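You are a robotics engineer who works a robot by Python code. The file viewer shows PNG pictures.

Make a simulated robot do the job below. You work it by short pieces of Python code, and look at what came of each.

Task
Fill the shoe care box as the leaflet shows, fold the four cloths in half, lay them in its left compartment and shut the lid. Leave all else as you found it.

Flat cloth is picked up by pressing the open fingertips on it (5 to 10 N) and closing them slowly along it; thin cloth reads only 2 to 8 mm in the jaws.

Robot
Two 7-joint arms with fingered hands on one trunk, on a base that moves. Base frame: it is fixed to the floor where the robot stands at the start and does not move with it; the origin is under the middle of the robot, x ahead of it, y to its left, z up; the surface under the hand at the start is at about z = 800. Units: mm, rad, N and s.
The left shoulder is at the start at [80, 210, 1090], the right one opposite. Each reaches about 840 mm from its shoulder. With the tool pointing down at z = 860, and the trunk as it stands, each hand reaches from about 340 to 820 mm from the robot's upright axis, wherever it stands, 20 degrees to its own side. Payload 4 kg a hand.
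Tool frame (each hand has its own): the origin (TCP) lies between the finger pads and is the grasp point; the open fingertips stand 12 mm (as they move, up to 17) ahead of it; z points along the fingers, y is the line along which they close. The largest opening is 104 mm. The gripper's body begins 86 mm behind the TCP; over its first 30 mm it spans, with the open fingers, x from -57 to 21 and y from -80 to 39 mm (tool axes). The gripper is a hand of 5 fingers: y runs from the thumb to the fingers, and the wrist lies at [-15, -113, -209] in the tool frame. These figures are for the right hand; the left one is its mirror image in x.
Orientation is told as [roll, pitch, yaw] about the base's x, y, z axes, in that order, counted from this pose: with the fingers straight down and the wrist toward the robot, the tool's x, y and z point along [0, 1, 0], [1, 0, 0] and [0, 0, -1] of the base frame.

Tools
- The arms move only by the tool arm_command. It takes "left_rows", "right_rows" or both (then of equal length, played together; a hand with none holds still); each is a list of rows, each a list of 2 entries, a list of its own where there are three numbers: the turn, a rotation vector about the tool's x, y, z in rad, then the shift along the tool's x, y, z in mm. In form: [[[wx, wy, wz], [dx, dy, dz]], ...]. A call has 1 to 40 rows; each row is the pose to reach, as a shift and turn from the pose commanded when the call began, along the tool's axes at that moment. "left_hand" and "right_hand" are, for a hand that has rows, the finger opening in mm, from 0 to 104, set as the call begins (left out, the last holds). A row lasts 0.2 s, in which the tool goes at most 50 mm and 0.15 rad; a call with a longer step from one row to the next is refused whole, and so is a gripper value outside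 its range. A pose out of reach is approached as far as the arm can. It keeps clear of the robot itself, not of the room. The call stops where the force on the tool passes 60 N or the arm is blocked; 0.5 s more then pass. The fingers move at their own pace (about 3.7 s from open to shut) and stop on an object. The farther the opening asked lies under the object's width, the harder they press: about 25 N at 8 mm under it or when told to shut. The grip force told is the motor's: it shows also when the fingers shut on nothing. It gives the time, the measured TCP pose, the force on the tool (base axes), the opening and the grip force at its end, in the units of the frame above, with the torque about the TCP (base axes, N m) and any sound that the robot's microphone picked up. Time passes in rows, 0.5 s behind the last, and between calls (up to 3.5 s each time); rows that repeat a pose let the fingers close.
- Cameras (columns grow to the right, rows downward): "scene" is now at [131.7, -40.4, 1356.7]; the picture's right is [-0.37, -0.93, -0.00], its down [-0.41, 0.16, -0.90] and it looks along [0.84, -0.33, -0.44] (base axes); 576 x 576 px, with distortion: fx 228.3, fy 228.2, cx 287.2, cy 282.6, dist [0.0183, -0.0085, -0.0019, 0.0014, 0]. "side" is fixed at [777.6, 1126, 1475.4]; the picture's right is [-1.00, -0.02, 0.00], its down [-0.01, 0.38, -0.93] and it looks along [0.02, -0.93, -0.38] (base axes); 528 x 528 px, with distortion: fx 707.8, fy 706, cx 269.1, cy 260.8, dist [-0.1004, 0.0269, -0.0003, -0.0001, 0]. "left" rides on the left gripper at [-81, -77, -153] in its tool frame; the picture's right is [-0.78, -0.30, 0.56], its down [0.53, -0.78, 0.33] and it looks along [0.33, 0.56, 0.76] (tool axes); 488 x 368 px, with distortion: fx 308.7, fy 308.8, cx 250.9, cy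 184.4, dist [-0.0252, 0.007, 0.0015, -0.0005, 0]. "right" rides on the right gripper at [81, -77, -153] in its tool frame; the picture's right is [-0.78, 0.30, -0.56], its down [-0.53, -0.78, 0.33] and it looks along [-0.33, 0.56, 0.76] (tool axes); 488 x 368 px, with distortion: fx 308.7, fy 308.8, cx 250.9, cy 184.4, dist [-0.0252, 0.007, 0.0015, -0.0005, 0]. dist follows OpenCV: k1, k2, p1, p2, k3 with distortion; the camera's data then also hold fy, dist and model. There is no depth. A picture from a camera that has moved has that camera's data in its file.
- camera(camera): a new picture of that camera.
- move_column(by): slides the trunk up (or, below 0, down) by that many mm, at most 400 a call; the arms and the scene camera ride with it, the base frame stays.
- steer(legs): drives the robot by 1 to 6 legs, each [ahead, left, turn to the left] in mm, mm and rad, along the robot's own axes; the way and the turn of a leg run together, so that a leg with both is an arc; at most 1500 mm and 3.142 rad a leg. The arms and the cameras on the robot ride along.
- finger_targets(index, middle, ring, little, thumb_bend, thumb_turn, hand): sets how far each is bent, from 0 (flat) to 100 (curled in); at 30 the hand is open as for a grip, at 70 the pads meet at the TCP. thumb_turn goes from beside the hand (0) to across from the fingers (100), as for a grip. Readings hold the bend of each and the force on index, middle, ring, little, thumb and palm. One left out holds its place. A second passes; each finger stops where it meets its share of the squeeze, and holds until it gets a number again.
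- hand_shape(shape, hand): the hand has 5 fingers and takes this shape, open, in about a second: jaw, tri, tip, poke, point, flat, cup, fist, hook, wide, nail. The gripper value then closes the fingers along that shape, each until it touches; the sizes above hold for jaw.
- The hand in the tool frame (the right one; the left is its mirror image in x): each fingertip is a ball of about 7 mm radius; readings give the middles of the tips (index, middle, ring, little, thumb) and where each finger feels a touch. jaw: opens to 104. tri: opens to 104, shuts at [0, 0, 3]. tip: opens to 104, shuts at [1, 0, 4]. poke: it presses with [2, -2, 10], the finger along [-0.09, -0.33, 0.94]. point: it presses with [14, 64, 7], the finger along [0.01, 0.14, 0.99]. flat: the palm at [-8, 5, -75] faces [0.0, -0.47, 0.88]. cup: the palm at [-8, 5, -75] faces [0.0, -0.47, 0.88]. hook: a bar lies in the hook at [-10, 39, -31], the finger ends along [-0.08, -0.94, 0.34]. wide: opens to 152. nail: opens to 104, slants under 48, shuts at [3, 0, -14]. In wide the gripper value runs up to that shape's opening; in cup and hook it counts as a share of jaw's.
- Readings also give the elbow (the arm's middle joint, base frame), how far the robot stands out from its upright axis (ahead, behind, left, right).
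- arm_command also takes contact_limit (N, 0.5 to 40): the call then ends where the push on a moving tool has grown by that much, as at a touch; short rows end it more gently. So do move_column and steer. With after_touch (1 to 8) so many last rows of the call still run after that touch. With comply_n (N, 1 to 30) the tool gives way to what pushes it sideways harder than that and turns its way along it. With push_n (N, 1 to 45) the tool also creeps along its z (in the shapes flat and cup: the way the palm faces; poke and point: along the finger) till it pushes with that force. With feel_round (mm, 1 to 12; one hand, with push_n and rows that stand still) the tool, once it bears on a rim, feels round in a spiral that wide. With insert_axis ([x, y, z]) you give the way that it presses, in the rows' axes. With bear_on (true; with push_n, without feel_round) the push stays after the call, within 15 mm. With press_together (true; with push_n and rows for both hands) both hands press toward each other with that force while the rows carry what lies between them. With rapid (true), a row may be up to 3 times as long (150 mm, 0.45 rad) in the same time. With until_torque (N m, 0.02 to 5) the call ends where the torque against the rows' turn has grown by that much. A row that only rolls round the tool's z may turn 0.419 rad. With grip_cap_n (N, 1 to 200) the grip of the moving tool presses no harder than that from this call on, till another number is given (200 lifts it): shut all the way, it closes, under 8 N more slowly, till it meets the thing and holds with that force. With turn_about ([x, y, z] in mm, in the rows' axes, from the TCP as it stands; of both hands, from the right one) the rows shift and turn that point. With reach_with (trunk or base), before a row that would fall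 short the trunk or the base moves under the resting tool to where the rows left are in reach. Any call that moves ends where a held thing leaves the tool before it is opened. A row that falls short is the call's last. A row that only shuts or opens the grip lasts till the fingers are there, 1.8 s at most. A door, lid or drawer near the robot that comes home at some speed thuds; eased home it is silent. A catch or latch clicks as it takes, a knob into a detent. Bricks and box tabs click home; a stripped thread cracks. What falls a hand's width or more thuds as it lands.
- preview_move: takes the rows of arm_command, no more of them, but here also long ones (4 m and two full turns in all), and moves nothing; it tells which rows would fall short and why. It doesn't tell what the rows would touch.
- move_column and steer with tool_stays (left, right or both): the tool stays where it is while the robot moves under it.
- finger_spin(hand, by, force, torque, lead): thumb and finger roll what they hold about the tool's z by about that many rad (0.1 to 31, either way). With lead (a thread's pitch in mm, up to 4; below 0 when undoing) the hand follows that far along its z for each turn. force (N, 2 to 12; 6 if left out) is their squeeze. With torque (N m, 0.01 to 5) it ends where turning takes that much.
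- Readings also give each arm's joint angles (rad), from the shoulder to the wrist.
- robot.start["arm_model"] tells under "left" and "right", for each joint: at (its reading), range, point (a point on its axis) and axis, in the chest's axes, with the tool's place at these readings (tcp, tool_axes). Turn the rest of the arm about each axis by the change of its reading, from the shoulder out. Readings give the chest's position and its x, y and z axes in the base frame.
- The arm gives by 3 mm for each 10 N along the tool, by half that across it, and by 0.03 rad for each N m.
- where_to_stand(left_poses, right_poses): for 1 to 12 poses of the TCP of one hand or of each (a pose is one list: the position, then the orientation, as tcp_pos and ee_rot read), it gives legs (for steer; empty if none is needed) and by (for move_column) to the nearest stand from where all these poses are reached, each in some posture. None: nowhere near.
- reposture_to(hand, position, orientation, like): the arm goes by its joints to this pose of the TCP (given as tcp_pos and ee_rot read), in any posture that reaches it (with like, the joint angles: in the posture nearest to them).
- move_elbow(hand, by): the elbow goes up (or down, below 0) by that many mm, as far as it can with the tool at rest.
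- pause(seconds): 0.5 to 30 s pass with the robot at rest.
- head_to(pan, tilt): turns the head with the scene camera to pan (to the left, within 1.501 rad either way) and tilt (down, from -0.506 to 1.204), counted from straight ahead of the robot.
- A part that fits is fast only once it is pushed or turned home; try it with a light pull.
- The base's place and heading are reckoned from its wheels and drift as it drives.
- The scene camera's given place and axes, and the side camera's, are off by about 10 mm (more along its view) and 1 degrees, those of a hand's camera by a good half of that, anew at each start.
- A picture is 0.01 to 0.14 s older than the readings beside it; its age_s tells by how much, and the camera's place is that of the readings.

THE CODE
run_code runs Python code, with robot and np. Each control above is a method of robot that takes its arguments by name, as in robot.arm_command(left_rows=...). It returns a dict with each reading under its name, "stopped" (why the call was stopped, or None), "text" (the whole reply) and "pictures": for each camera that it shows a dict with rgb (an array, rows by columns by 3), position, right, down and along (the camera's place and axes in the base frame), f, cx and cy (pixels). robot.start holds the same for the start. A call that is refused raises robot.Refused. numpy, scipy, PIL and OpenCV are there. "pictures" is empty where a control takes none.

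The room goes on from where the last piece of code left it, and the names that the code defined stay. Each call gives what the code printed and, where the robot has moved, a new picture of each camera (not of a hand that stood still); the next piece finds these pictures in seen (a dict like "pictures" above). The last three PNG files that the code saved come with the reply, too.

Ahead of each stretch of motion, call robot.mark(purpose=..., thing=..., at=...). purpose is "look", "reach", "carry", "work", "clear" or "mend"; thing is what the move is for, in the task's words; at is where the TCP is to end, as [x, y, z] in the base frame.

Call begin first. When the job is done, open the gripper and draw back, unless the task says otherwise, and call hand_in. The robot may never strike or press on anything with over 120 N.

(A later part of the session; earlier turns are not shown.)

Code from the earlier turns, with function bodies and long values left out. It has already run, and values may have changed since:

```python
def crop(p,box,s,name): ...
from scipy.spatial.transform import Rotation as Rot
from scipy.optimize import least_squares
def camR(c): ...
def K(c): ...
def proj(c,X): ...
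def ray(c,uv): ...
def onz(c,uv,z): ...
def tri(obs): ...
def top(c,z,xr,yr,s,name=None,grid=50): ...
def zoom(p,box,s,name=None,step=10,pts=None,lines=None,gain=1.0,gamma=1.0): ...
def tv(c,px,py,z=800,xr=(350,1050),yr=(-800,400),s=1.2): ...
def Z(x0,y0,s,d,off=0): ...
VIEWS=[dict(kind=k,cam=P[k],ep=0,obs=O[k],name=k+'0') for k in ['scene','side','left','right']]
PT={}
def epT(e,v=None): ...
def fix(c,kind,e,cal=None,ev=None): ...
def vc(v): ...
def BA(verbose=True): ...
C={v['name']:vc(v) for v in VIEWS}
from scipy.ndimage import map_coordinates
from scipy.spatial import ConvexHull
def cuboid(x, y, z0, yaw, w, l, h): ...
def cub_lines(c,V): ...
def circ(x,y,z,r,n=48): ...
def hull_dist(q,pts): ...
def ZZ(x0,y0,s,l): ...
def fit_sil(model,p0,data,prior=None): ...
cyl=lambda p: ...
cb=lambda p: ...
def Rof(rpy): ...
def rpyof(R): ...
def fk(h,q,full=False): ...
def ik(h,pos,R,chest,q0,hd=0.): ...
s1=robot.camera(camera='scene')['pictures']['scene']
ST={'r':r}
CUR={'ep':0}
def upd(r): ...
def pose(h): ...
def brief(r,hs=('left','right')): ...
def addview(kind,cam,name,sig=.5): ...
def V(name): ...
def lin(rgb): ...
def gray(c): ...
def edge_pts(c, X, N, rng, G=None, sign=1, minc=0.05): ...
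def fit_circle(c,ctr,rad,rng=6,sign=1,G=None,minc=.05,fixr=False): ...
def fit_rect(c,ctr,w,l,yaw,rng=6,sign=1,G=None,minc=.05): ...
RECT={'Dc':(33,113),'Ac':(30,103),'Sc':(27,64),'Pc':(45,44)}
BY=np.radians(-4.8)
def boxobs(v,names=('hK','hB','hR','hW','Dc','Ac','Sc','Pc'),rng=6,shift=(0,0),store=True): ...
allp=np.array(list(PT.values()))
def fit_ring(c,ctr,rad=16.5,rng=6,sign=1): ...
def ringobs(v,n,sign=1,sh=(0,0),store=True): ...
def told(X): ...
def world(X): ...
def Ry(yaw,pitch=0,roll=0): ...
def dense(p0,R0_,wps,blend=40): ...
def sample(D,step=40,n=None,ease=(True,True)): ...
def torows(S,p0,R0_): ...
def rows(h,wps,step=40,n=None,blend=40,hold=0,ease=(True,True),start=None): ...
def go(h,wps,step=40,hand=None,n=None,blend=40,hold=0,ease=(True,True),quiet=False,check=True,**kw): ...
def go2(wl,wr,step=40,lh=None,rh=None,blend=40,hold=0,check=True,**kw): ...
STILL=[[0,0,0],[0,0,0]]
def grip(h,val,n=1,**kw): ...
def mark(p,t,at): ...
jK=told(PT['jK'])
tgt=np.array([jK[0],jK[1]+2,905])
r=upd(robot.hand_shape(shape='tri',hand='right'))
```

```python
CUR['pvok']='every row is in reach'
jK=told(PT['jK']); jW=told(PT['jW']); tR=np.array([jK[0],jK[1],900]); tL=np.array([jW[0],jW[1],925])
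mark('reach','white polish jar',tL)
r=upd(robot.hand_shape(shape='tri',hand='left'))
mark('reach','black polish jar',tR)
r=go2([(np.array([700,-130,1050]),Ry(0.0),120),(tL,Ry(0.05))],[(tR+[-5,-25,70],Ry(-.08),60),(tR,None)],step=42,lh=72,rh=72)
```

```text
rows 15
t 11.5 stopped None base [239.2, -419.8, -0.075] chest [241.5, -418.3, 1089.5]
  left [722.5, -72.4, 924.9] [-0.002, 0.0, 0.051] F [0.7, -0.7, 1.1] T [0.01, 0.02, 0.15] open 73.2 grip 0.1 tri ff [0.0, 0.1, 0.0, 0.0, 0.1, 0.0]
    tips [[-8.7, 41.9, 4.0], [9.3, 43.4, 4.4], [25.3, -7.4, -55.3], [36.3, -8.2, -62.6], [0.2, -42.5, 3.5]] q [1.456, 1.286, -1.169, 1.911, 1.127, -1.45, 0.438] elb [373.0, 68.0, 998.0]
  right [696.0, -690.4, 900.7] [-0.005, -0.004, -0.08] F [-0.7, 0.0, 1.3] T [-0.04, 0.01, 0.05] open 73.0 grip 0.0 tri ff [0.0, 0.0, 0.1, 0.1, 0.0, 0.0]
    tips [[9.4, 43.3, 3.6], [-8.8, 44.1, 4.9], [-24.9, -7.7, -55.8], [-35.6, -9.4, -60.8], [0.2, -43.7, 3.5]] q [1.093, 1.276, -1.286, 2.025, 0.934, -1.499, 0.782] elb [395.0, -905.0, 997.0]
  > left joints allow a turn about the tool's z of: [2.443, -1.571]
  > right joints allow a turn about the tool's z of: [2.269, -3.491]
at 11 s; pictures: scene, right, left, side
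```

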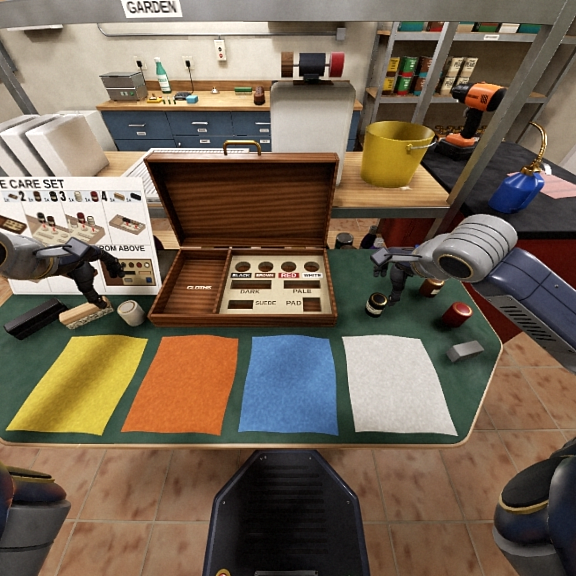

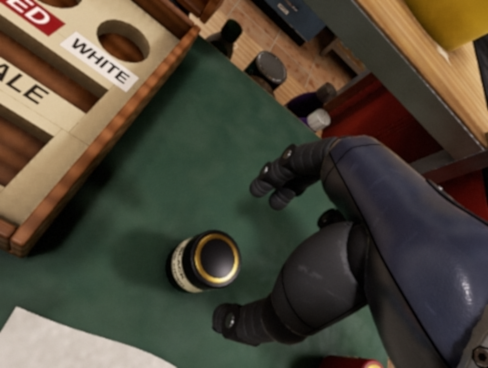

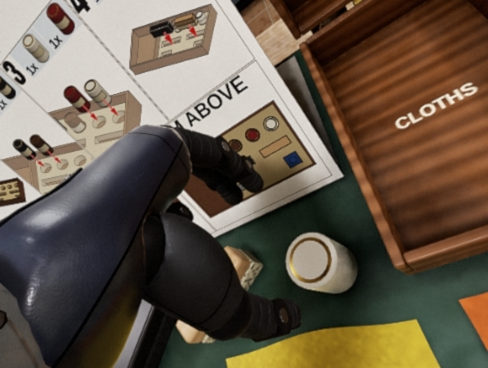

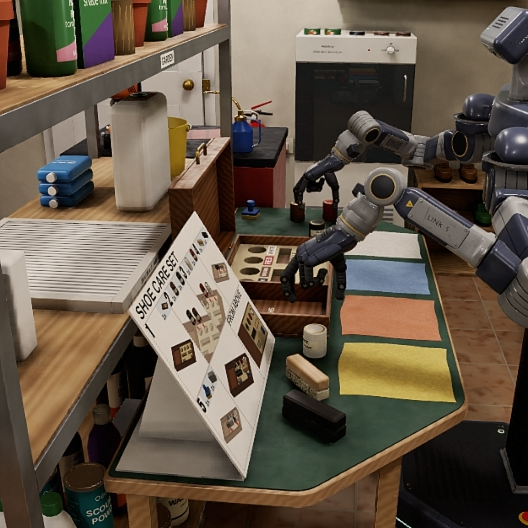

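```python
def tips(h,r=None):
    r=ST['r'] if r is None else r
    p=np.array(r[h+'_tcp_pos']); R=Rof(r[h+'_ee_rot']); return np.array(r[h+'_fingertips'])@R.T+p
def ballline(c,X,rad=7):
    d=X-c['position']; d/=np.linalg.norm(d); u=np.cross(d,[0,0,1.]); u/=np.linalg.norm(u); w=np.cross(d,u); a=np.linspace(0,2*np.pi,33)
    return proj(c,X+rad*(np.outer(np.cos(a),u)+np.outer(np.sin(a),w)))
vr=addview('right',seen['right'],'right2'); vl=addview('left',seen['left'],'left2')
ringobs(vr,'jK'); ringobs(vl,'jW',-1); boxobs(vr,('hW',))
allp=np.array(list(PT.values()))
for v,h,nm,bx in ((vr,'right','a.png',(0,0,330,368)),(vl,'left','b.png',(160,90,488,368))):
    c=vc(v); zoom(v['cam'],bx,3.6,nm,pts=proj(c,allp),lines=[ballline(c,world(t)) for t in tips(h)],step=20,gamma=.65)
c=C['side0']=vc(V('side0')); zoom(seen['side'],(270,160,370,320),7,'c.png',lines=[ballline(c,world(t)) for h in ('left','right') for t in tips(h)],gamma=.6)
```

```text
right2 jK (array([ 0.2, -0.4,  0. ]), np.float64(16.8), 44)
left2 jW (array([-0. ,  0.1,  0. ]), np.float64(16.2), 41)
right2 hW [-0. -0.] dia 47.0 48 0.13 True
at 11 s; pictures: a.png, b.png, c.png
```

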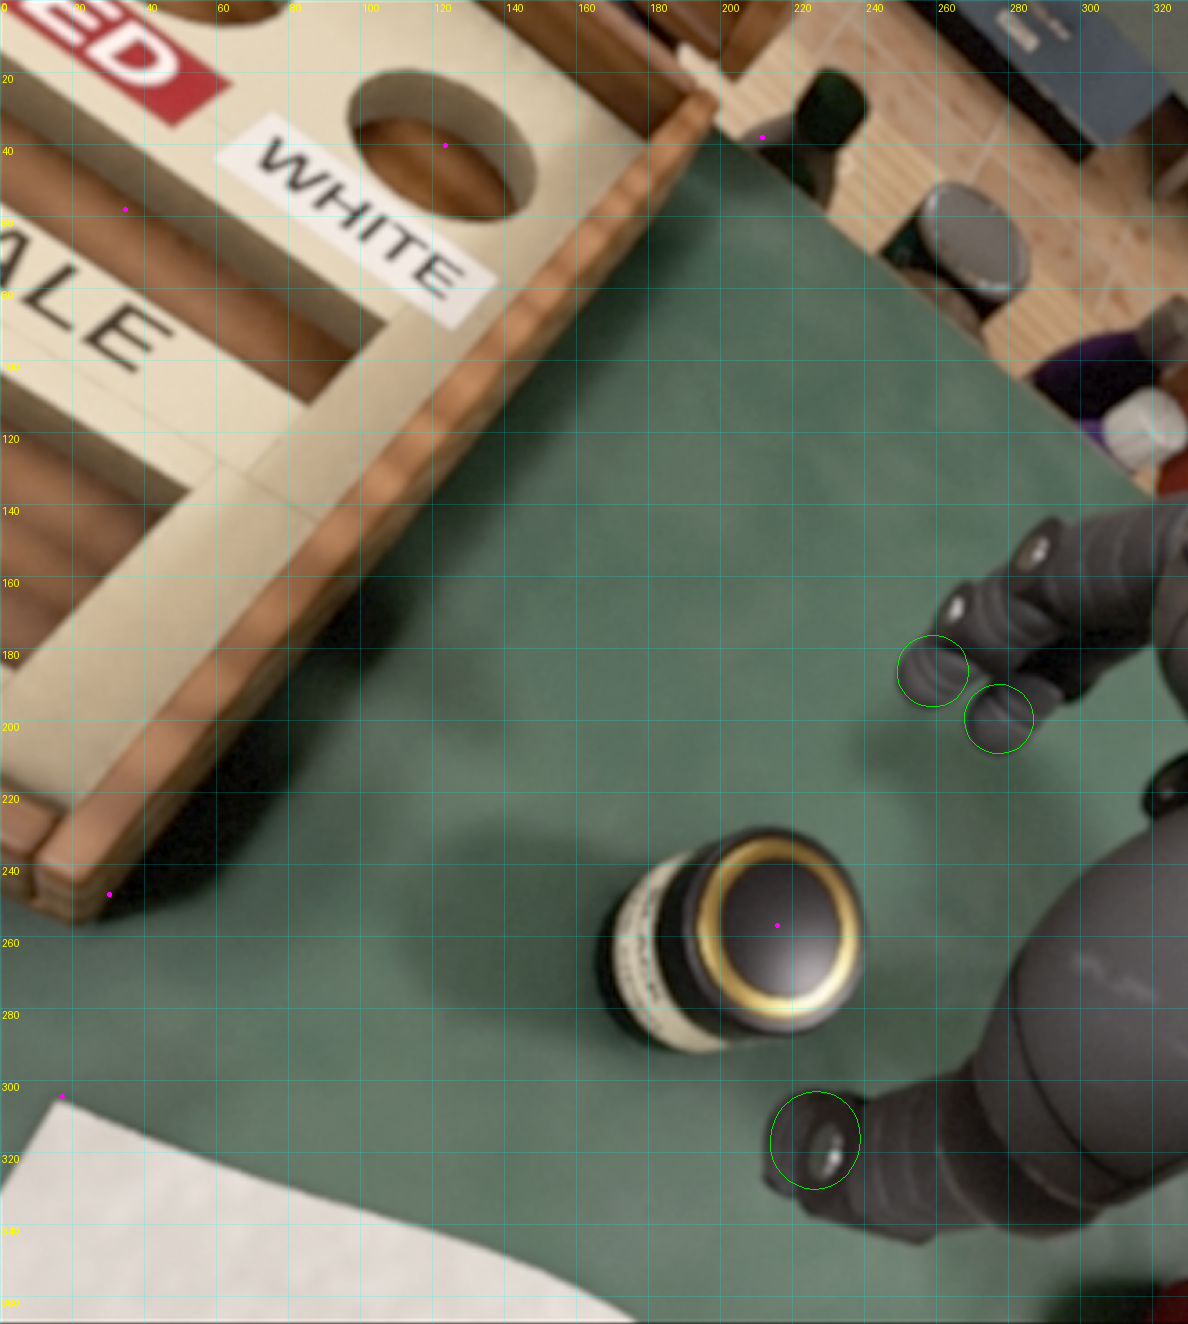

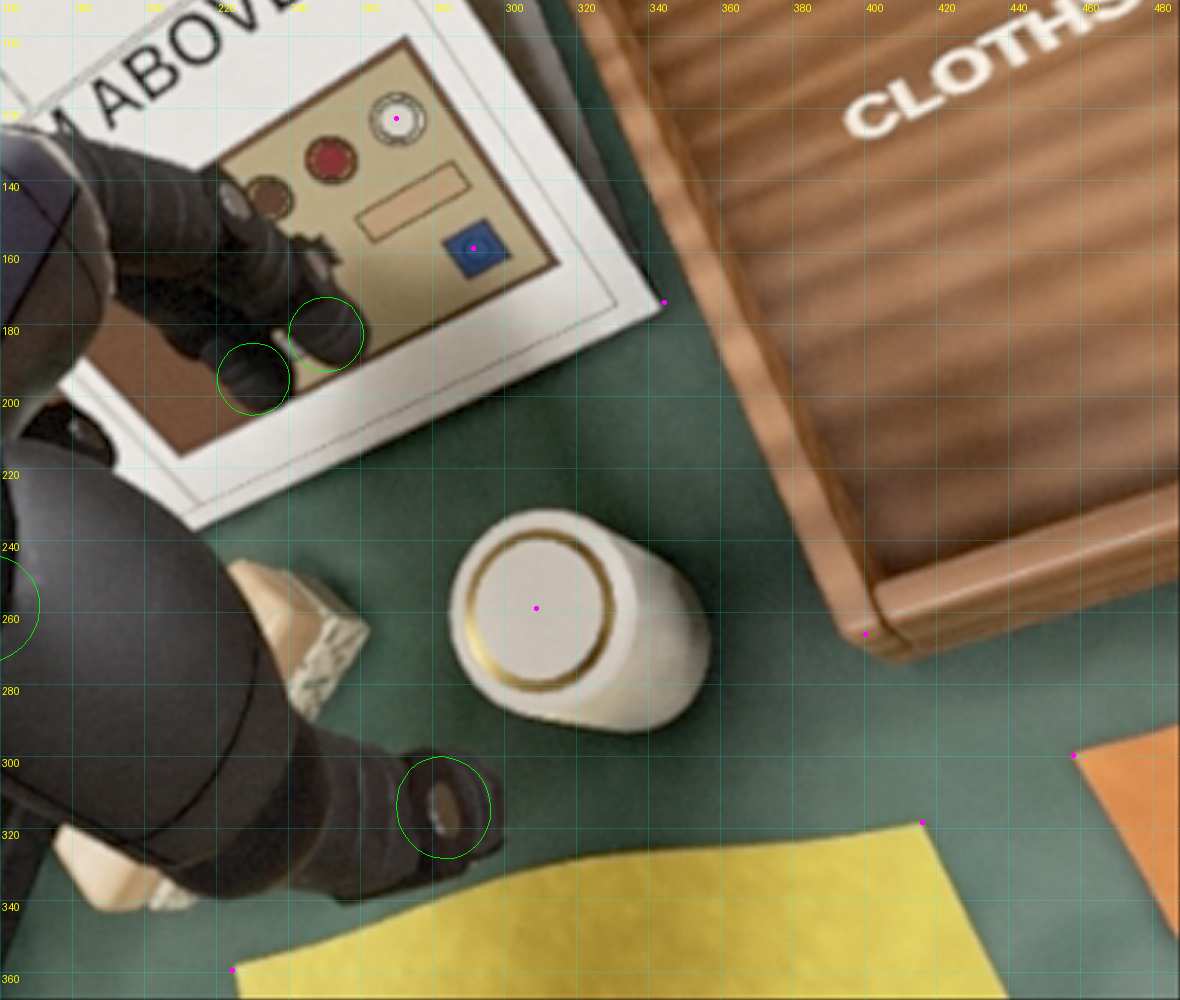

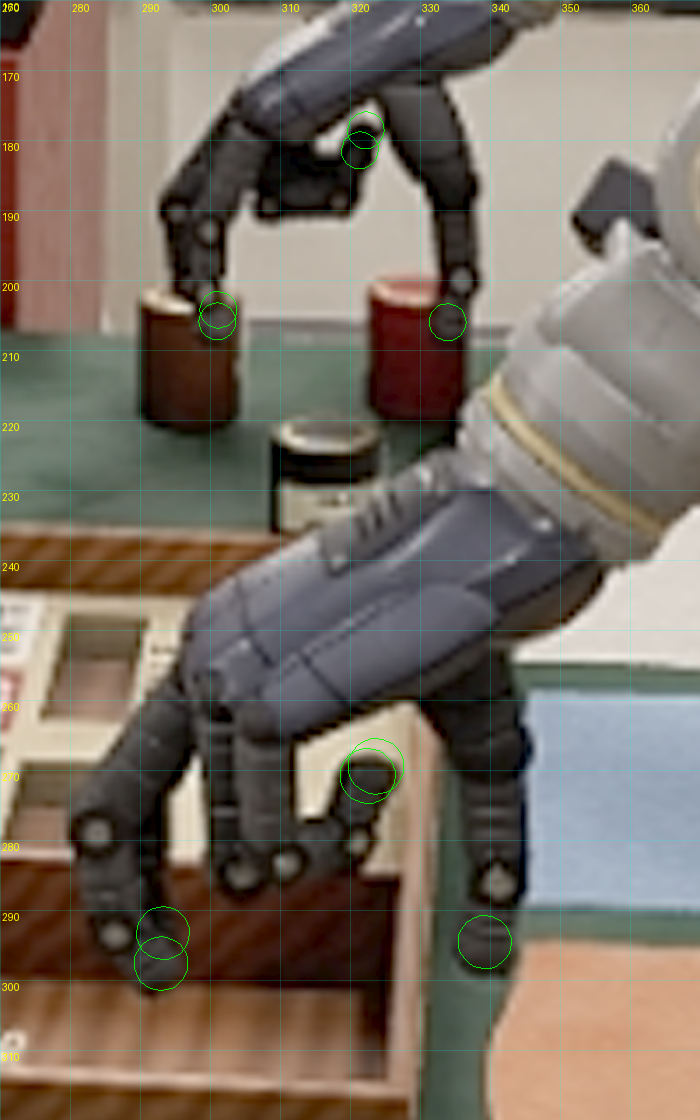

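```python
vr['obs'].update(Z(0,0,3.6,{'Wfr':(56,1098)}))
vl['obs'].update(Z(160,90,3.6,{'Lw':(397,119),'Lb':(474,249),'Yfr':(923,822),'Yfl':(231,967),'Ofl':(1071,755)}))
s=BA(); print({n:PT[n] for n in ('jK','jB','jR','jW','hK','hB','hR','hW','Wfr')})
jK=told(PT['jK']); t=np.array([jK[0],jK[1],838.])
mark('reach','black polish jar',t)
r=go('right',[(t,Ry(-.08))],step=25,hand=62)
r=grip('right',30,grip_cap_n=15)
```

```text
scene0 29 rms 0.23 []
side0 26 rms 0.24 []
left0 10 rms 0.23 []
right0 16 rms 0.18 []
scene1 28 rms 0.35 [('Wfr', [-2.1, -0.3])]
left1 7 rms 0.17 []
right1 5 rms 0.67 [('Wfr', [-0.6, -1.9])]
scene0b 5 rms 0.12 []
right2 3 rms 98.15 [('Wfr', [220.9, 94.8])]
left2 6 rms 0.12 []
scene [ 7.3  2.  13.3] [-0.56, -0.26, -0.22]
side [-8.1  0.5  7.1] [0.04, 0.16, -0.15]
left [-3.8 -2.9  2.9] [-0.16, 0.22, 0.06]
right [ 1.9 -2.7 -5.9] [-0.27, -0.08, 0.51]
ep 1 [ 1.1 -1.7] -0.01
{'jK': array([ 700. , -696.8,  848.5]), 'jB': array([ 751.6, -871.1,  846.5]), 'jR': array([ 653.9, -885.5,  847.2]), 'jW': array([728.5, -74.7, 848.3]), 'hK': array([ 875.4, -345.6,  822.5]), 'hB': array([ 869.7, -414.3,  822.5]), 'hR': array([ 863.8, -483.4,  822.5]), 'hW': array([ 857.7, -552.4,  822.5]), 'Wfr': array([ 613. , -780.4,  793.7])}
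rows 5
t 12.9 stopped None base [239.2, -419.8, -0.075] chest [241.4, -418.3, 1090.4]
  right [698.5, -694.9, 837.6] [0.002, 0.0, -0.082] F [-0.5, 0.7, 2.0] T [-0.05, 0.12, 0.11] open 61.2 grip 0.0 tri ff [0.1, 0.1, 0.0, 0.0, 0.0, 0.1]
    tips [[8.7, 38.1, 4.4], [-8.8, 37.8, 4.1], [-25.2, -7.0, -55.6], [-37.2, -8.5, -62.3], [-0.3, -37.7, 3.6]] q [1.162, 1.133, -1.464, 1.998, 0.764, -1.356, 0.752] elb [371.0, -897.0, 961.0]
  > right joints allow a turn about the tool's z of: [2.269, -3.491]
t 14.2 stopped None base [239.2, -419.8, -0.075] chest [241.4, -418.3, 1090.4]
  right [698.5, -694.6, 838.1] [0.003, -0.002, -0.082] F [-1.0, 0.5, 2.5] T [0.0, 0.11, 0.12] open 36.0 grip 10.4 tri ff [7.6, 4.4, 0.0, 0.0, 12.9, 0.1]
    tips [[8.9, 26.0, 4.1], [-9.3, 24.9, 3.6], [-24.9, -7.2, -60.8], [-36.1, -8.3, -66.0], [-0.6, -26.0, 2.5]] q [1.162, 1.134, -1.463, 2.0, 0.764, -1.358, 0.754] elb [371.0, -897.0, 962.0]
  > right_touch: [[8.5, 21.6, 3.8], [-5.4, 18.9, 2.9], -, -, [-0.1, -20.9, 2.8]]
  > right joints allow a turn about the tool's z of: [2.269, -3.491]
at 14 s; pictures: scene, right, side
```

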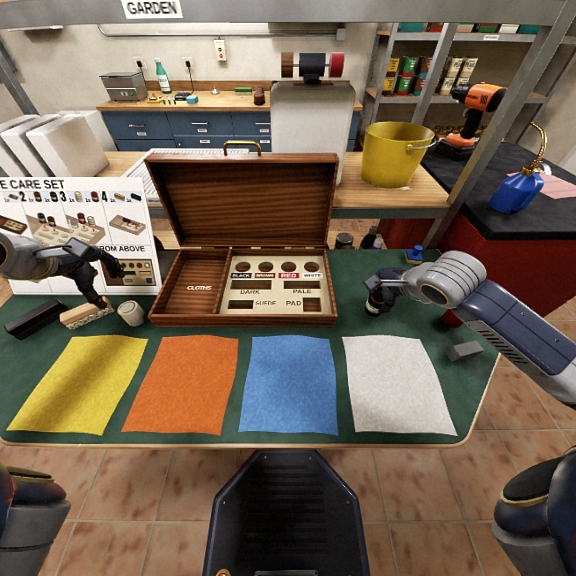

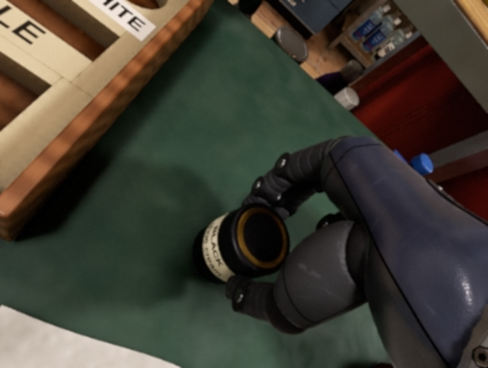

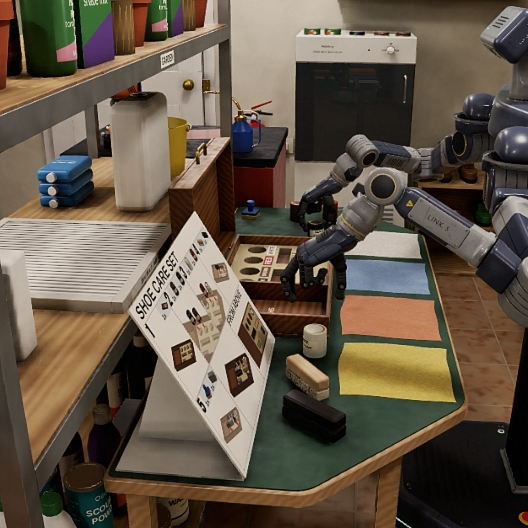

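```python
vr['obs']['Wfl']=vr['obs'].pop('Wfr')
s=BA(); print({n:PT[n] for n in ('jK','jB','jR','jW','hK','hB','hR','hW','Wfr')})
c=fix(seen['right'],'right',1); p,R=pose('right')
f=fit_ring(c,PT['jK'],rng=8); print(f, 'in tool',R.T@(told(f[0])-p))
ZT=797.
zoom(seen['right'],(170,170,330,330),7,'a.png',gamma=.55,lines=[proj(c,circ(*f[0],16.4)),proj(c,circ(*f[0][:2],f[0][2]-1,21.7)),proj(c,circ(*f[0][:2],ZT,21.7))]+[ballline(c,world(t)) for t in tips('right')])
```

```text
scene0 29 rms 0.16 []
side0 26 rms 0.19 []
left0 10 rms 0.17 []
right0 16 rms 0.14 []
scene1 28 rms 0.19 []
left1 7 rms 0.08 []
right1 5 rms 0.17 []
scene0b 5 rms 0.10 []
right2 3 rms 0.07 []
left2 6 rms 0.08 []
scene [ 5.   1.5 13.3] [-0.41, -0.22, -0.14]
side [-2.9 -1.2 13.1] [0.09, 0.16, 0.11]
left [-1.7 -1.5  0.6] [0.11, 0.6, -0.03]
right [-0.9 -3.4 -6.5] [-0.29, 0.15, 0.58]
ep 1 [-0.1  1.7] -0.01
{'jK': array([ 697. , -688.8,  850.4]), 'jB': array([ 747.9, -862. ,  849.2]), 'jR': array([ 651.1, -876.5,  850.1]), 'jW': array([723.1, -71.9, 851.5]), 'hK': array([ 869.4, -339.8,  825.1]), 'hB': array([ 864. , -408.1,  825. ]), 'hR': array([ 858.2, -476.9,  825. ]), 'hW': array([ 852.1, -545.7,  825. ]), 'Wfr': array([ 608.2, -774.5,  798.7])}
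(array([ 701.4, -689.3,  850.4]), np.float64(16.807333010343488), 42) in tool [  3.9   2.8 -12.2]
at 14 s; pictures: a.png
```

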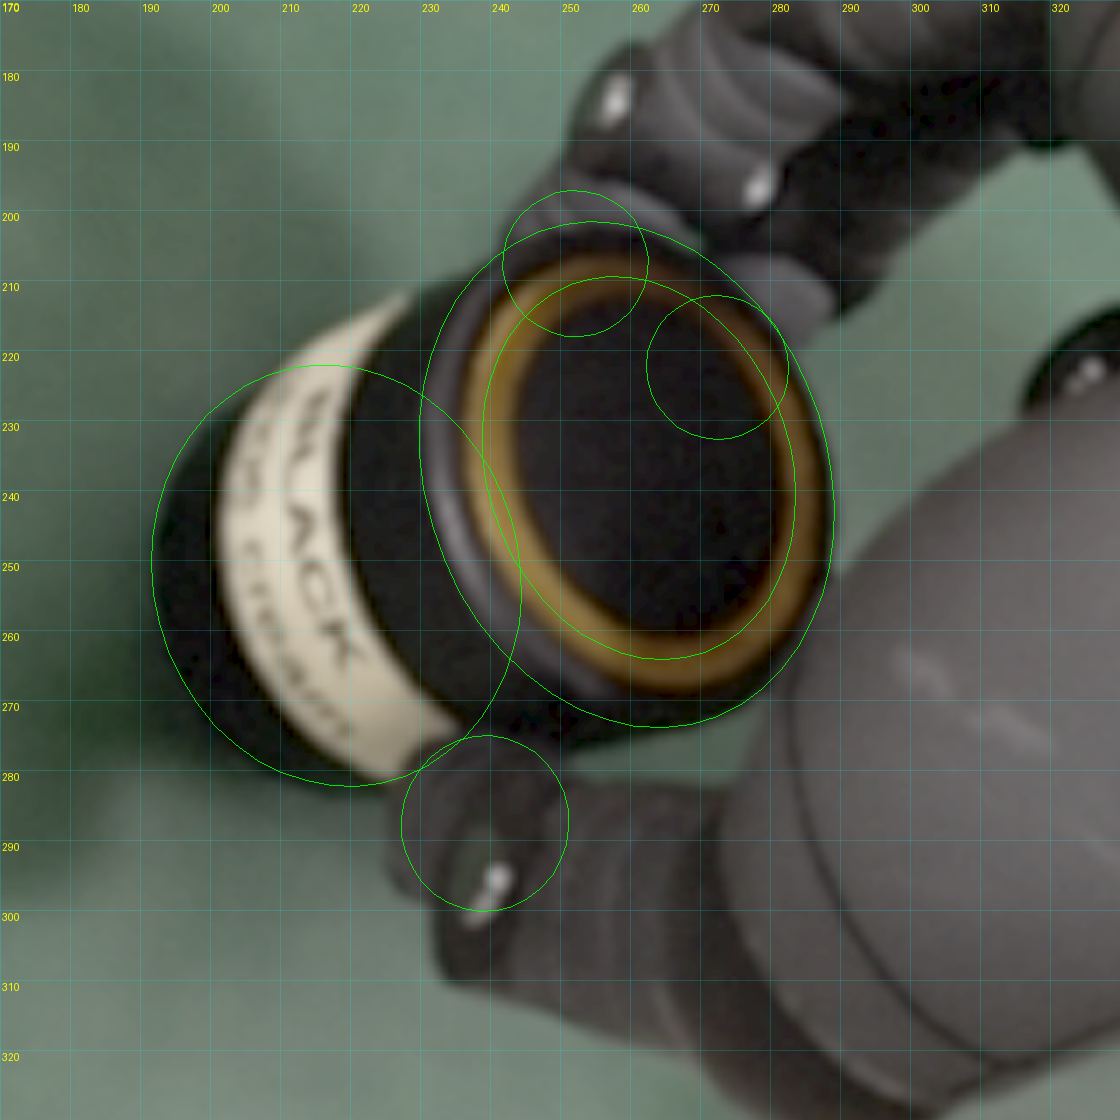

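```python
def sil_edges(c,Vx,rng=4,sp=2.5,minmag=4,mask=None):
    q=proj(c,Vx); H=ConvexHull(q); poly=q[H.vertices]; seg=np.roll(poly,-1,0)-poly; L=np.linalg.norm(seg,axis=1); s=np.concatenate([[0],np.cumsum(L)])
    u=np.arange(0,s[-1],sp); k=np.clip(np.searchsorted(s,u,'right')-1,0,len(L)-1); T=seg[k]/L[k,None]; X=poly[k]+T*(u-s[k])[:,None]; N=np.stack([T[:,1],-T[:,0]],1)
    ts=np.arange(-rng-1,rng+1.01,.25); im=c['rgb'].astype(float); I=0
    for o in (-1,0,1):
        uv=X[:,None]+ts[None,:,None]*N[:,None]+o*T[:,None]
        I=I+np.stack([map_coordinates(im[...,j],[uv[...,1],uv[...,0]],order=1,mode='nearest') for j in range(3)],-1)/3
    I=255*(I/255)**1.5
    g=np.linalg.norm(I[:,8:]-I[:,:-8],axis=2)/2; tm=ts[4:-4]; out=[]
    for i in range(len(X)):
        j=g[i].argmax()
        if j==0 or j==len(tm)-1 or g[i,j]<minmag: continue
        a,b=max(0,j-3),min(len(tm),j+4); w=g[i,a:b]**3; pt=X[i]+N[i]*(w*tm[a:b]).sum()/w.sum()
        if not(2<pt[0]<im.shape[1]-3 and 2<pt[1]<im.shape[0]-3): continue
        if mask is not None and not mask(pt): continue
        out.append(pt)
    return np.array(out)
def fit_auto(model,p0,cams,prior,rngs=(5,3,2),masks=None,minmag=4,extra=None):
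    p=np.array(p0,float); masks=masks or [None]*len(cams)
    for g in rngs:
        E=[sil_edges(c,model(p,i),g,mask=m,minmag=minmag) for i,(c,m) in enumerate(zip(cams,masks))]
        def f(x):
            r=[hull_dist(proj(c,model(x,i)),e) for i,(c,e) in enumerate(zip(cams,E))]
            if extra: r.append(extra(x))
            return np.concatenate(r+[.5*(x-np.array(p0))/np.array(prior)])
        s=least_squares(f,p,x_scale=np.array(prior,float),loss='cauchy',f_scale=.5); p=s.x
    return p,E,float(np.median(np.abs(s.fun)))
def hull_line(c,Vx):
    q=proj(c,Vx); H=ConvexHull(q); return q[np.append(H.vertices,H.vertices[0])]
def jarV(x,y,z0,D,H,ch=1.5): return np.vstack([circ(x,y,z0,D/2-ch),circ(x,y,z0+ch,D/2),circ(x,y,z0+H-ch,D/2),circ(x,y,z0+H,D/2-ch)])
# white jar in four views for size
cams=[vc(V(n)) for n in ('left2','left0','right0','side0','scene1')]
p,E,m=fit_auto(lambda p,i:jarV(*p),[723,-72,797,43,54],cams,[5,5,5,3,5]); print('white',p,m)
cams=[vc(V(n)) for n in ('right2','right1','scene1','scene0')]
p2,E2,m=fit_auto(lambda p,i:jarV(*p),[697,-689,797,43,54],cams,[5,5,5,3,5],minmag=2); print('black',p2,m)
zoom(cams[0]['rgb'],(150,215,255,305),8,'a.png',pts=E2[0],lines=[hull_line(cams[0],jarV(*p2))],gamma=.6)
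c=fix(seen['right'],'right',1)
p3,E3,m=fit_auto(lambda q,i:jarV(q[0],q[1],*p2[2:]),[700,-689],[c],[5,5],minmag=2,masks=[lambda q:(q[0]<240 and q[1]<276)or(q[1]>268 and 250<q[0]<275)or(q[0]>283 and 222<q[1]<250)]); print(p3,m)
pp,R=pose('right'); print('in tool',R.T@(told([*p3,p2[2]])-pp))
zoom(c,(170,170,330,330),6,'b.png',pts=E3[0],lines=[hull_line(c,jarV(*p3,*p2[2:]))],gamma=.55)
```

```text
white [723.  -71.9 799.   43.8  52.4] 0.20832636739155674
black [ 696.7 -688.7  803.6   35.9   49.5] 0.26183171099700076
[ 701.4 -690. ] 0.6403945131954174
in tool [ 3.1  2.8 34.6]
at 14 s; pictures: a.png, b.png
```

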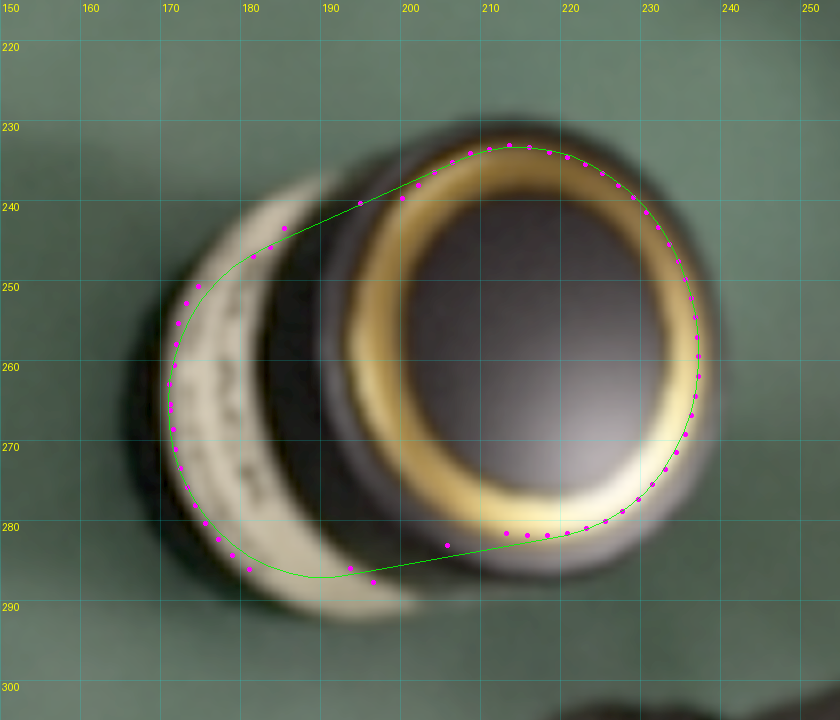

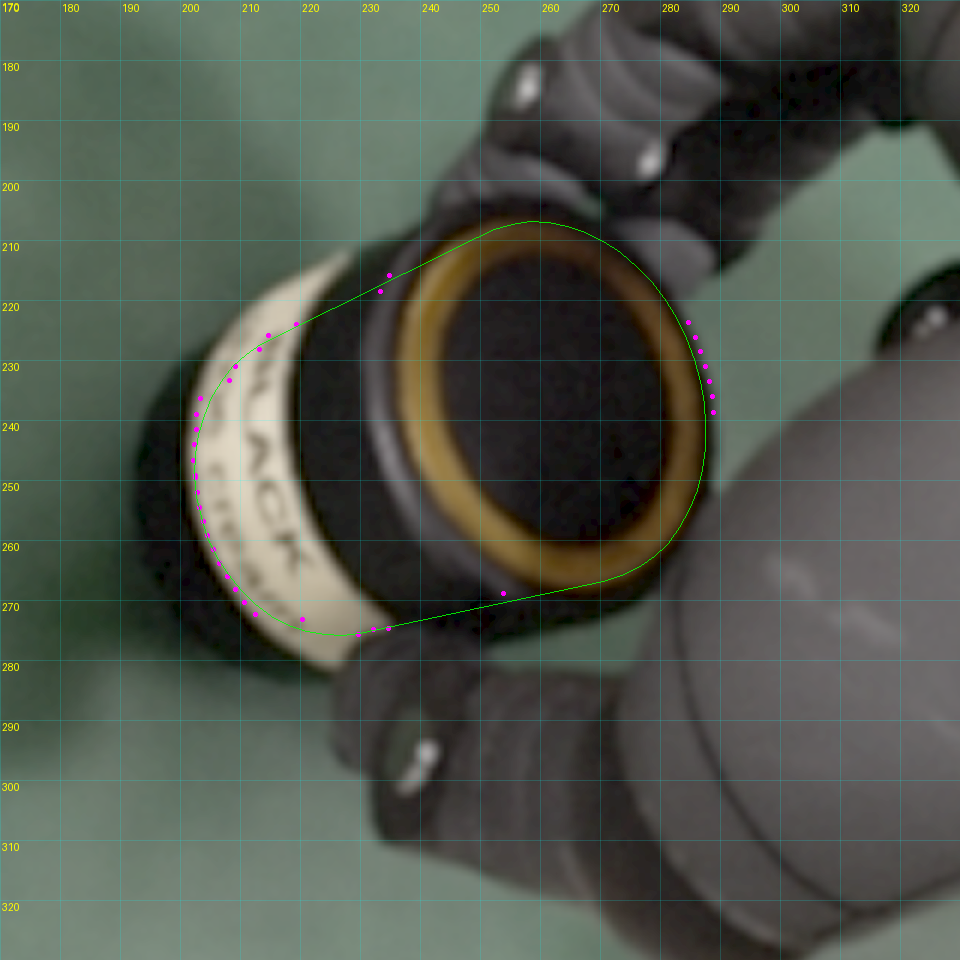

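```python
off=np.array([4.3,1.5,0]); Rt=Ry(0.05); t=told(PT['hK'])-Rt@off; t[2]=874
p,R=pose('right')
mark('carry','black polish jar',[t[0],t[1],846])
r=go('right',[(np.array([p[0],p[1],912]),Ry(-.08),35),(np.array([t[0]-5,t[1]-10,912]),Rt,35),(t,None)],step=42)
c=fix(r['pictures']['right'],'right',1) if 'right' in r['pictures'] else None
print(r['pictures'].keys())
```

```text
rows 14
t 17.6 stopped None base [239.2, -419.8, -0.075] chest [242.4, -416.9, 1090.6]
  right [868.5, -344.3, 873.6] [-0.002, 0.005, 0.051] F [0.2, 0.1, 2.0] T [0.14, 0.22, 0.15] open 35.6 grip 14.8 tri ff [7.9, 5.3, 0.0, 0.0, 13.2, 0.0]
    tips [[9.2, 27.5, 3.6], [-9.3, 24.9, 3.6], [-25.0, -4.1, -65.0], [-37.9, -5.0, -69.6], [0.1, -25.9, 3.1]] q [-0.188, 1.445, -1.325, 0.883, 0.799, -1.288, 0.96] elb [600.0, -622.0, 1048.0]
  > right_touch: [[8.5, 21.8, 3.0], [-5.9, 19.5, 2.7], -, -, [0.4, -21.0, 2.6]]
  > right joints allow a turn about the tool's z of: [0.873, -1.396]
dict_keys([])
at 18 s; pictures: scene, right, side
```

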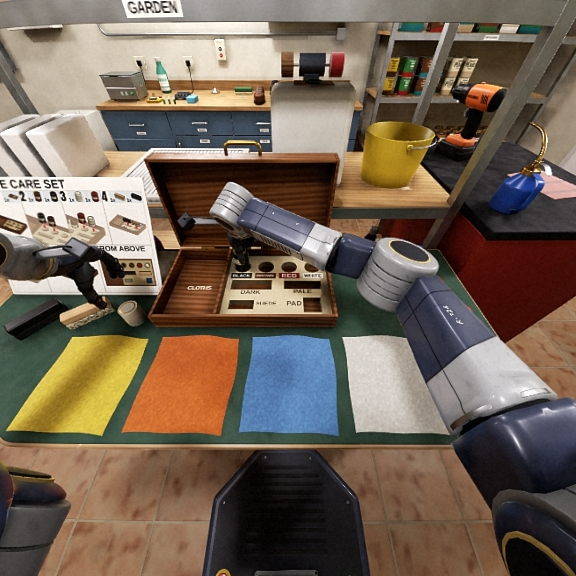

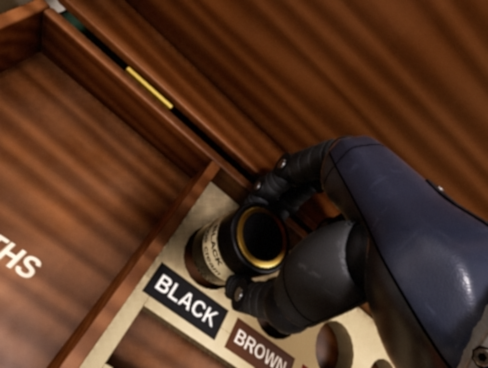

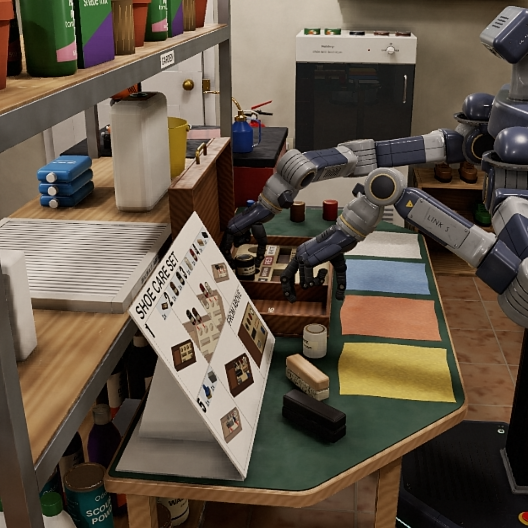

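```python
def jarcheck(h,hole,off,ztop=-13.0,H=53.5,sign=1,box=None,gam=.55):
    c=fix(seen[h],h,CUR['ep']); p,R=pose(h); ctr=world(p+R@np.array([off[0],off[1],ztop]))
    f=fit_ring(c,ctr,rng=5,sign=sign); o=R.T@(told(f[0])-p); print('ring in tool',o,round(f[1],1),f[2],'ring-hole',(f[0]-PT[hole])[:2])
    bot=world(p+R@np.array([o[0],o[1],ztop+H])); print('bottom-hole',bot-PT[hole])
    box=box or ((170,185,310,310) if h=='right' else (200,185,340,310))
    zoom(c,box,7,'a.png',gamma=gam,lines=[proj(c,circ(*f[0],16.5)),proj(c,circ(*bot,21.5)),proj(c,circ(*PT[hole],23.6))])
    cs=fix(seen['side'],'side',0); u=proj(cs,bot)
    zoom(cs,(int(u[0])-25,int(u[1])-35,int(u[0])+30,int(u[1])+15),12,'b.png',gamma=gam,lines=[proj(cs,circ(*f[0],21.5)),proj(cs,circ(*bot,21.5)),proj(cs,circ(*PT[hole],23.6))])
    return o,bot
o,bot=jarcheck('right','hK',off)
```

```text
ring in tool [  4.2   2.1 -13. ] 16.8 43 ring-hole [0.9 1.4]
bottom-hole [0.7 1.3 8. ]
at 18 s; pictures: a.png, b.png
```

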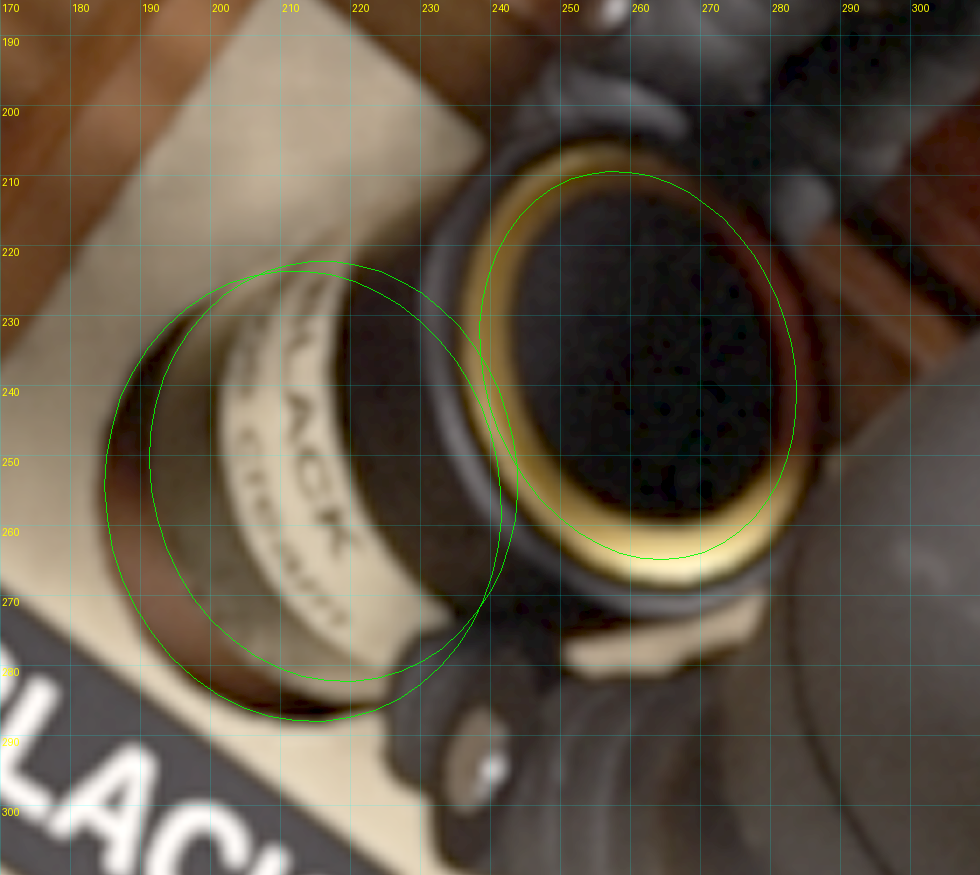

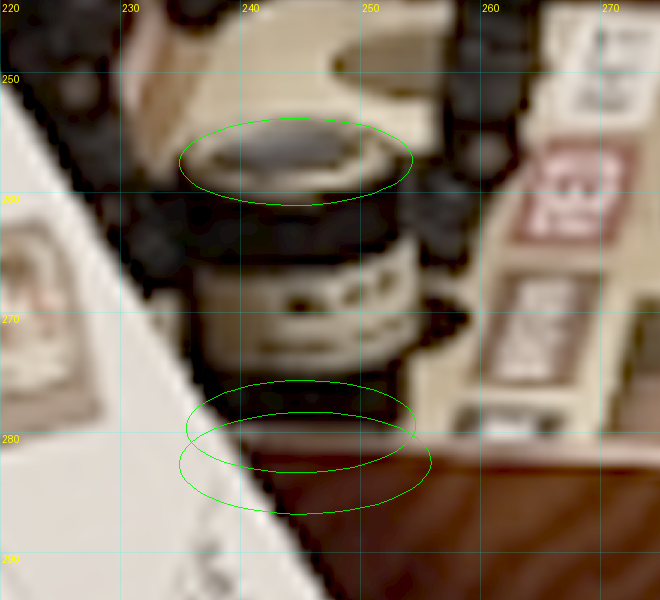

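```python
p,R=pose('right'); t=p+[-.2,-1.2,0]
r=go('right',[(np.array([t[0],t[1],869]),None,3),(np.array([t[0],t[1],841]),None)],step=8,contact_limit=7)
```

```text
rows 7
t 19.9 stopped stopped in row 7 (right hand): the force on the tool changed by as much as was asked; the commanded pose now lies on the row's line, as far along as the tool got base [239.2, -419.8, -0.075] chest [242.0, -417.1, 1090.6]
  right [868.6, -345.3, 847.0] [0.0, 0.003, 0.049] F [-0.6, -0.5, 5.5] T [-0.03, 0.21, 0.13] open 36.0 grip 14.7 tri ff [7.4, 6.0, 0.0, 0.0, 14.1, 0.1]
    tips [[8.5, 25.8, 3.8], [-9.2, 21.7, 3.6], [-25.0, -4.1, -65.0], [-37.9, -5.0, -69.6], [1.2, -26.4, 3.1]] q [-0.187, 1.393, -1.333, 0.88, 0.761, -1.246, 0.976] elb [597.0, -622.0, 1033.0]
  > right_touch: [[8.1, 21.8, 4.4], [-5.9, 19.3, 3.3], -, -, [0.8, -21.5, 2.7]]
  > right joints allow a turn about the tool's z of: [0.873, -1.396]
  > stopped in row 7 (right hand): the force on the tool changed by as much as was asked; the commanded pose now lies on the row's line, as far along as the tool got
at 20 s; pictures: scene, right, side
```

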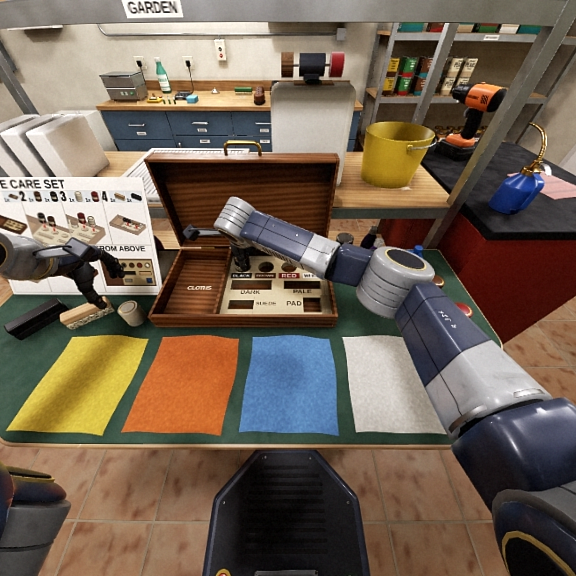

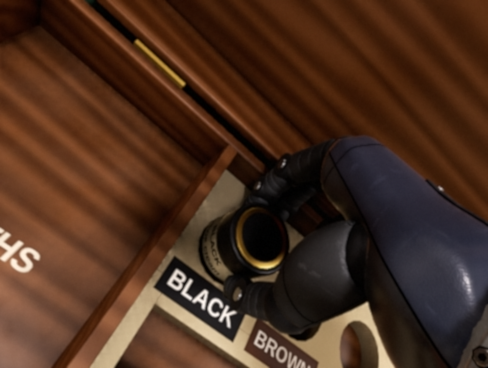

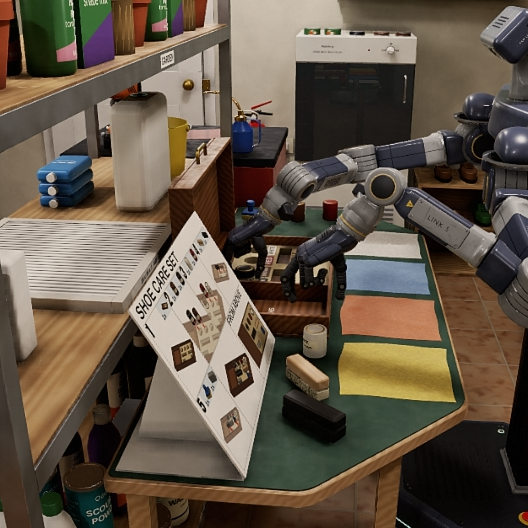

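```python
def release(h,val,thing,**kw):
    p,R=pose(h); mark('clear',thing,p+[0,0,60]); return grip(h,val,**kw)
r=release('right',52,'black polish jar')
p,R=pose('right'); j=told(PT['jB']); t=np.array([j[0],j[1],838.])
mark('reach','brown polish jar',t)
r=go('right',[(p+[0,0,68],R,40),(np.array([t[0],t[1],915]),Ry(-.2),45),(t,None)],step=42,hand=62)
c=fix(robot.camera(camera='right')['pictures']['right'],'right',1); p,R=pose('right'); f=fit_ring(c,PT['jB']*[1,1,0]+[0,0,851.2],rng=6); print(f,R.T@(told(f[0])-p))
```

```text
t 21.4 stopped None base [239.1, -419.8, -0.075] chest [240.6, -417.3, 1090.6]
  right [865.2, -345.2, 845.8] [-0.002, 0.007, 0.047] F [-8.8, -1.8, 3.9] T [-0.08, 0.13, -0.07] open 49.6 grip 0.0 tri ff [0.1, 8.7, 0.0, 0.0, 0.1, 0.0]
    tips [[9.0, 33.3, 3.7], [-8.3, 28.8, 4.3], [-24.9, -7.6, -56.0], [-36.8, -6.9, -64.2], [-0.2, -33.9, 2.8]] q [-0.187, 1.389, -1.337, 0.883, 0.761, -1.251, 0.983] elb [597.0, -622.0, 1032.0]
  > right_touch: [-, [-9.7, 50.2, -4.9], -, -, -]
  > right joints allow a turn about the tool's z of: [0.873, -1.396]
rows 18
t 25.6 stopped None base [239.2, -419.8, -0.075] chest [241.5, -418.7, 1090.2]
  right [753.6, -865.6, 835.8] [0.007, 0.0, -0.192] F [0.3, 0.0, 3.2] T [0.12, 0.26, 0.17] open 63.0 grip 0.0 tri ff [0.1, 0.1, 0.1, 0.0, 0.0, 0.0]
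    tips [[9.1, 38.2, 4.3], [-8.5, 37.3, 4.0], [-25.2, -7.7, -55.6], [-37.7, -8.2, -61.5], [-0.5, -38.8, 2.8]] q [1.237, 1.143, -1.262, 1.525, 0.942, -1.204, 0.284] elb [352.0, -901.0, 960.0]
  > right joints allow a turn about the tool's z of: [2.618, -1.92]
(array([ 750.3, -860.4,  851.2]), np.float64(19.549816473098755), 17) [  3.   -3.7 -15.4]
at 26 s; pictures: scene, right, side
```

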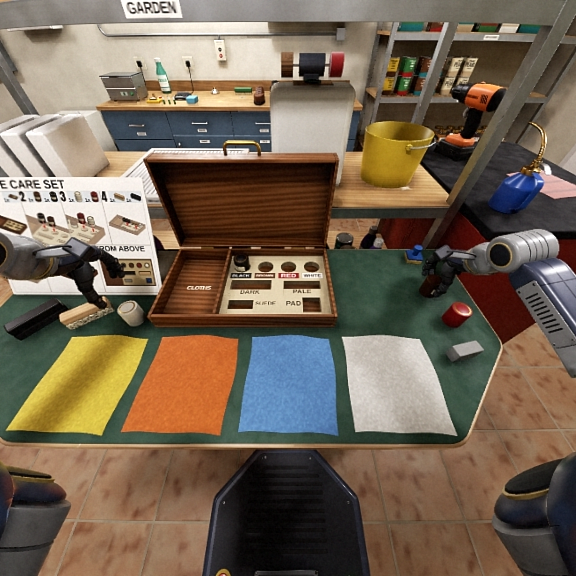

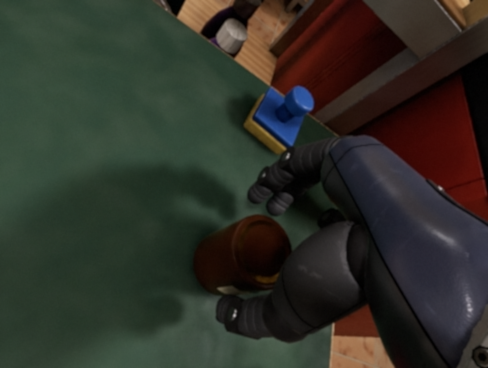

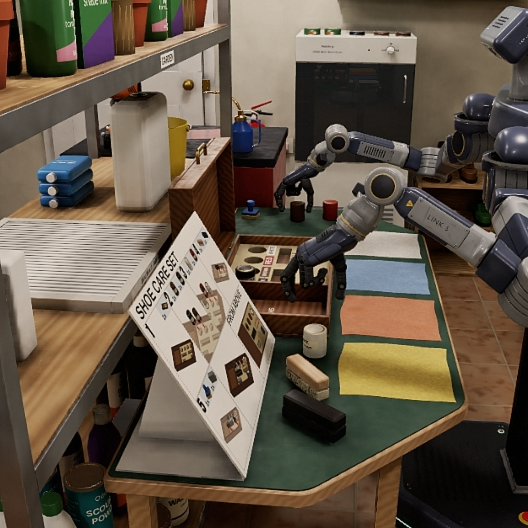

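```python
ZT=797.8
c=fix(seen['right'],'right',1)
zoom(c,(170,70,340,330),5,'a.png',gamma=.5,lines=[hull_line(c,jarV(*PT['jB'][:2],ZT,43,53.5)),proj(c,circ(*PT['jB'][:2],851.3,16.5))],pts=[proj(c,PT['kP'])])
v=addview('scene',seen['scene'],'scene3'); boxobs(v,('hB','hR','hW','Dc','Ac','Sc','Pc'),store=False)
padcam=c
```

```text
scene3 hB [-0.3  0.1] dia 47.0 42 0.26 True
scene3 hR [-0.2  0. ] dia 46.9 39 0.35 True
scene3 hW [-0.1 -0. ] dia 47.0 47 0.15 True
scene3 Dc [-0.4  0.1] 35.9 x 114.2 yaw -4.78 41 0.11 True
scene3 Ac [-1.1 -0.4] 30.0 x 103.3 yaw -4.83 44 0.09 True
scene3 Sc [0.1 0.2] 28.8 x 65.2 yaw -4.69 44 0.04 True
scene3 Pc [-0.4 -0.1] 48.8 x 47.3 yaw -4.77 42 0.06 True
at 26 s; pictures: a.png
```

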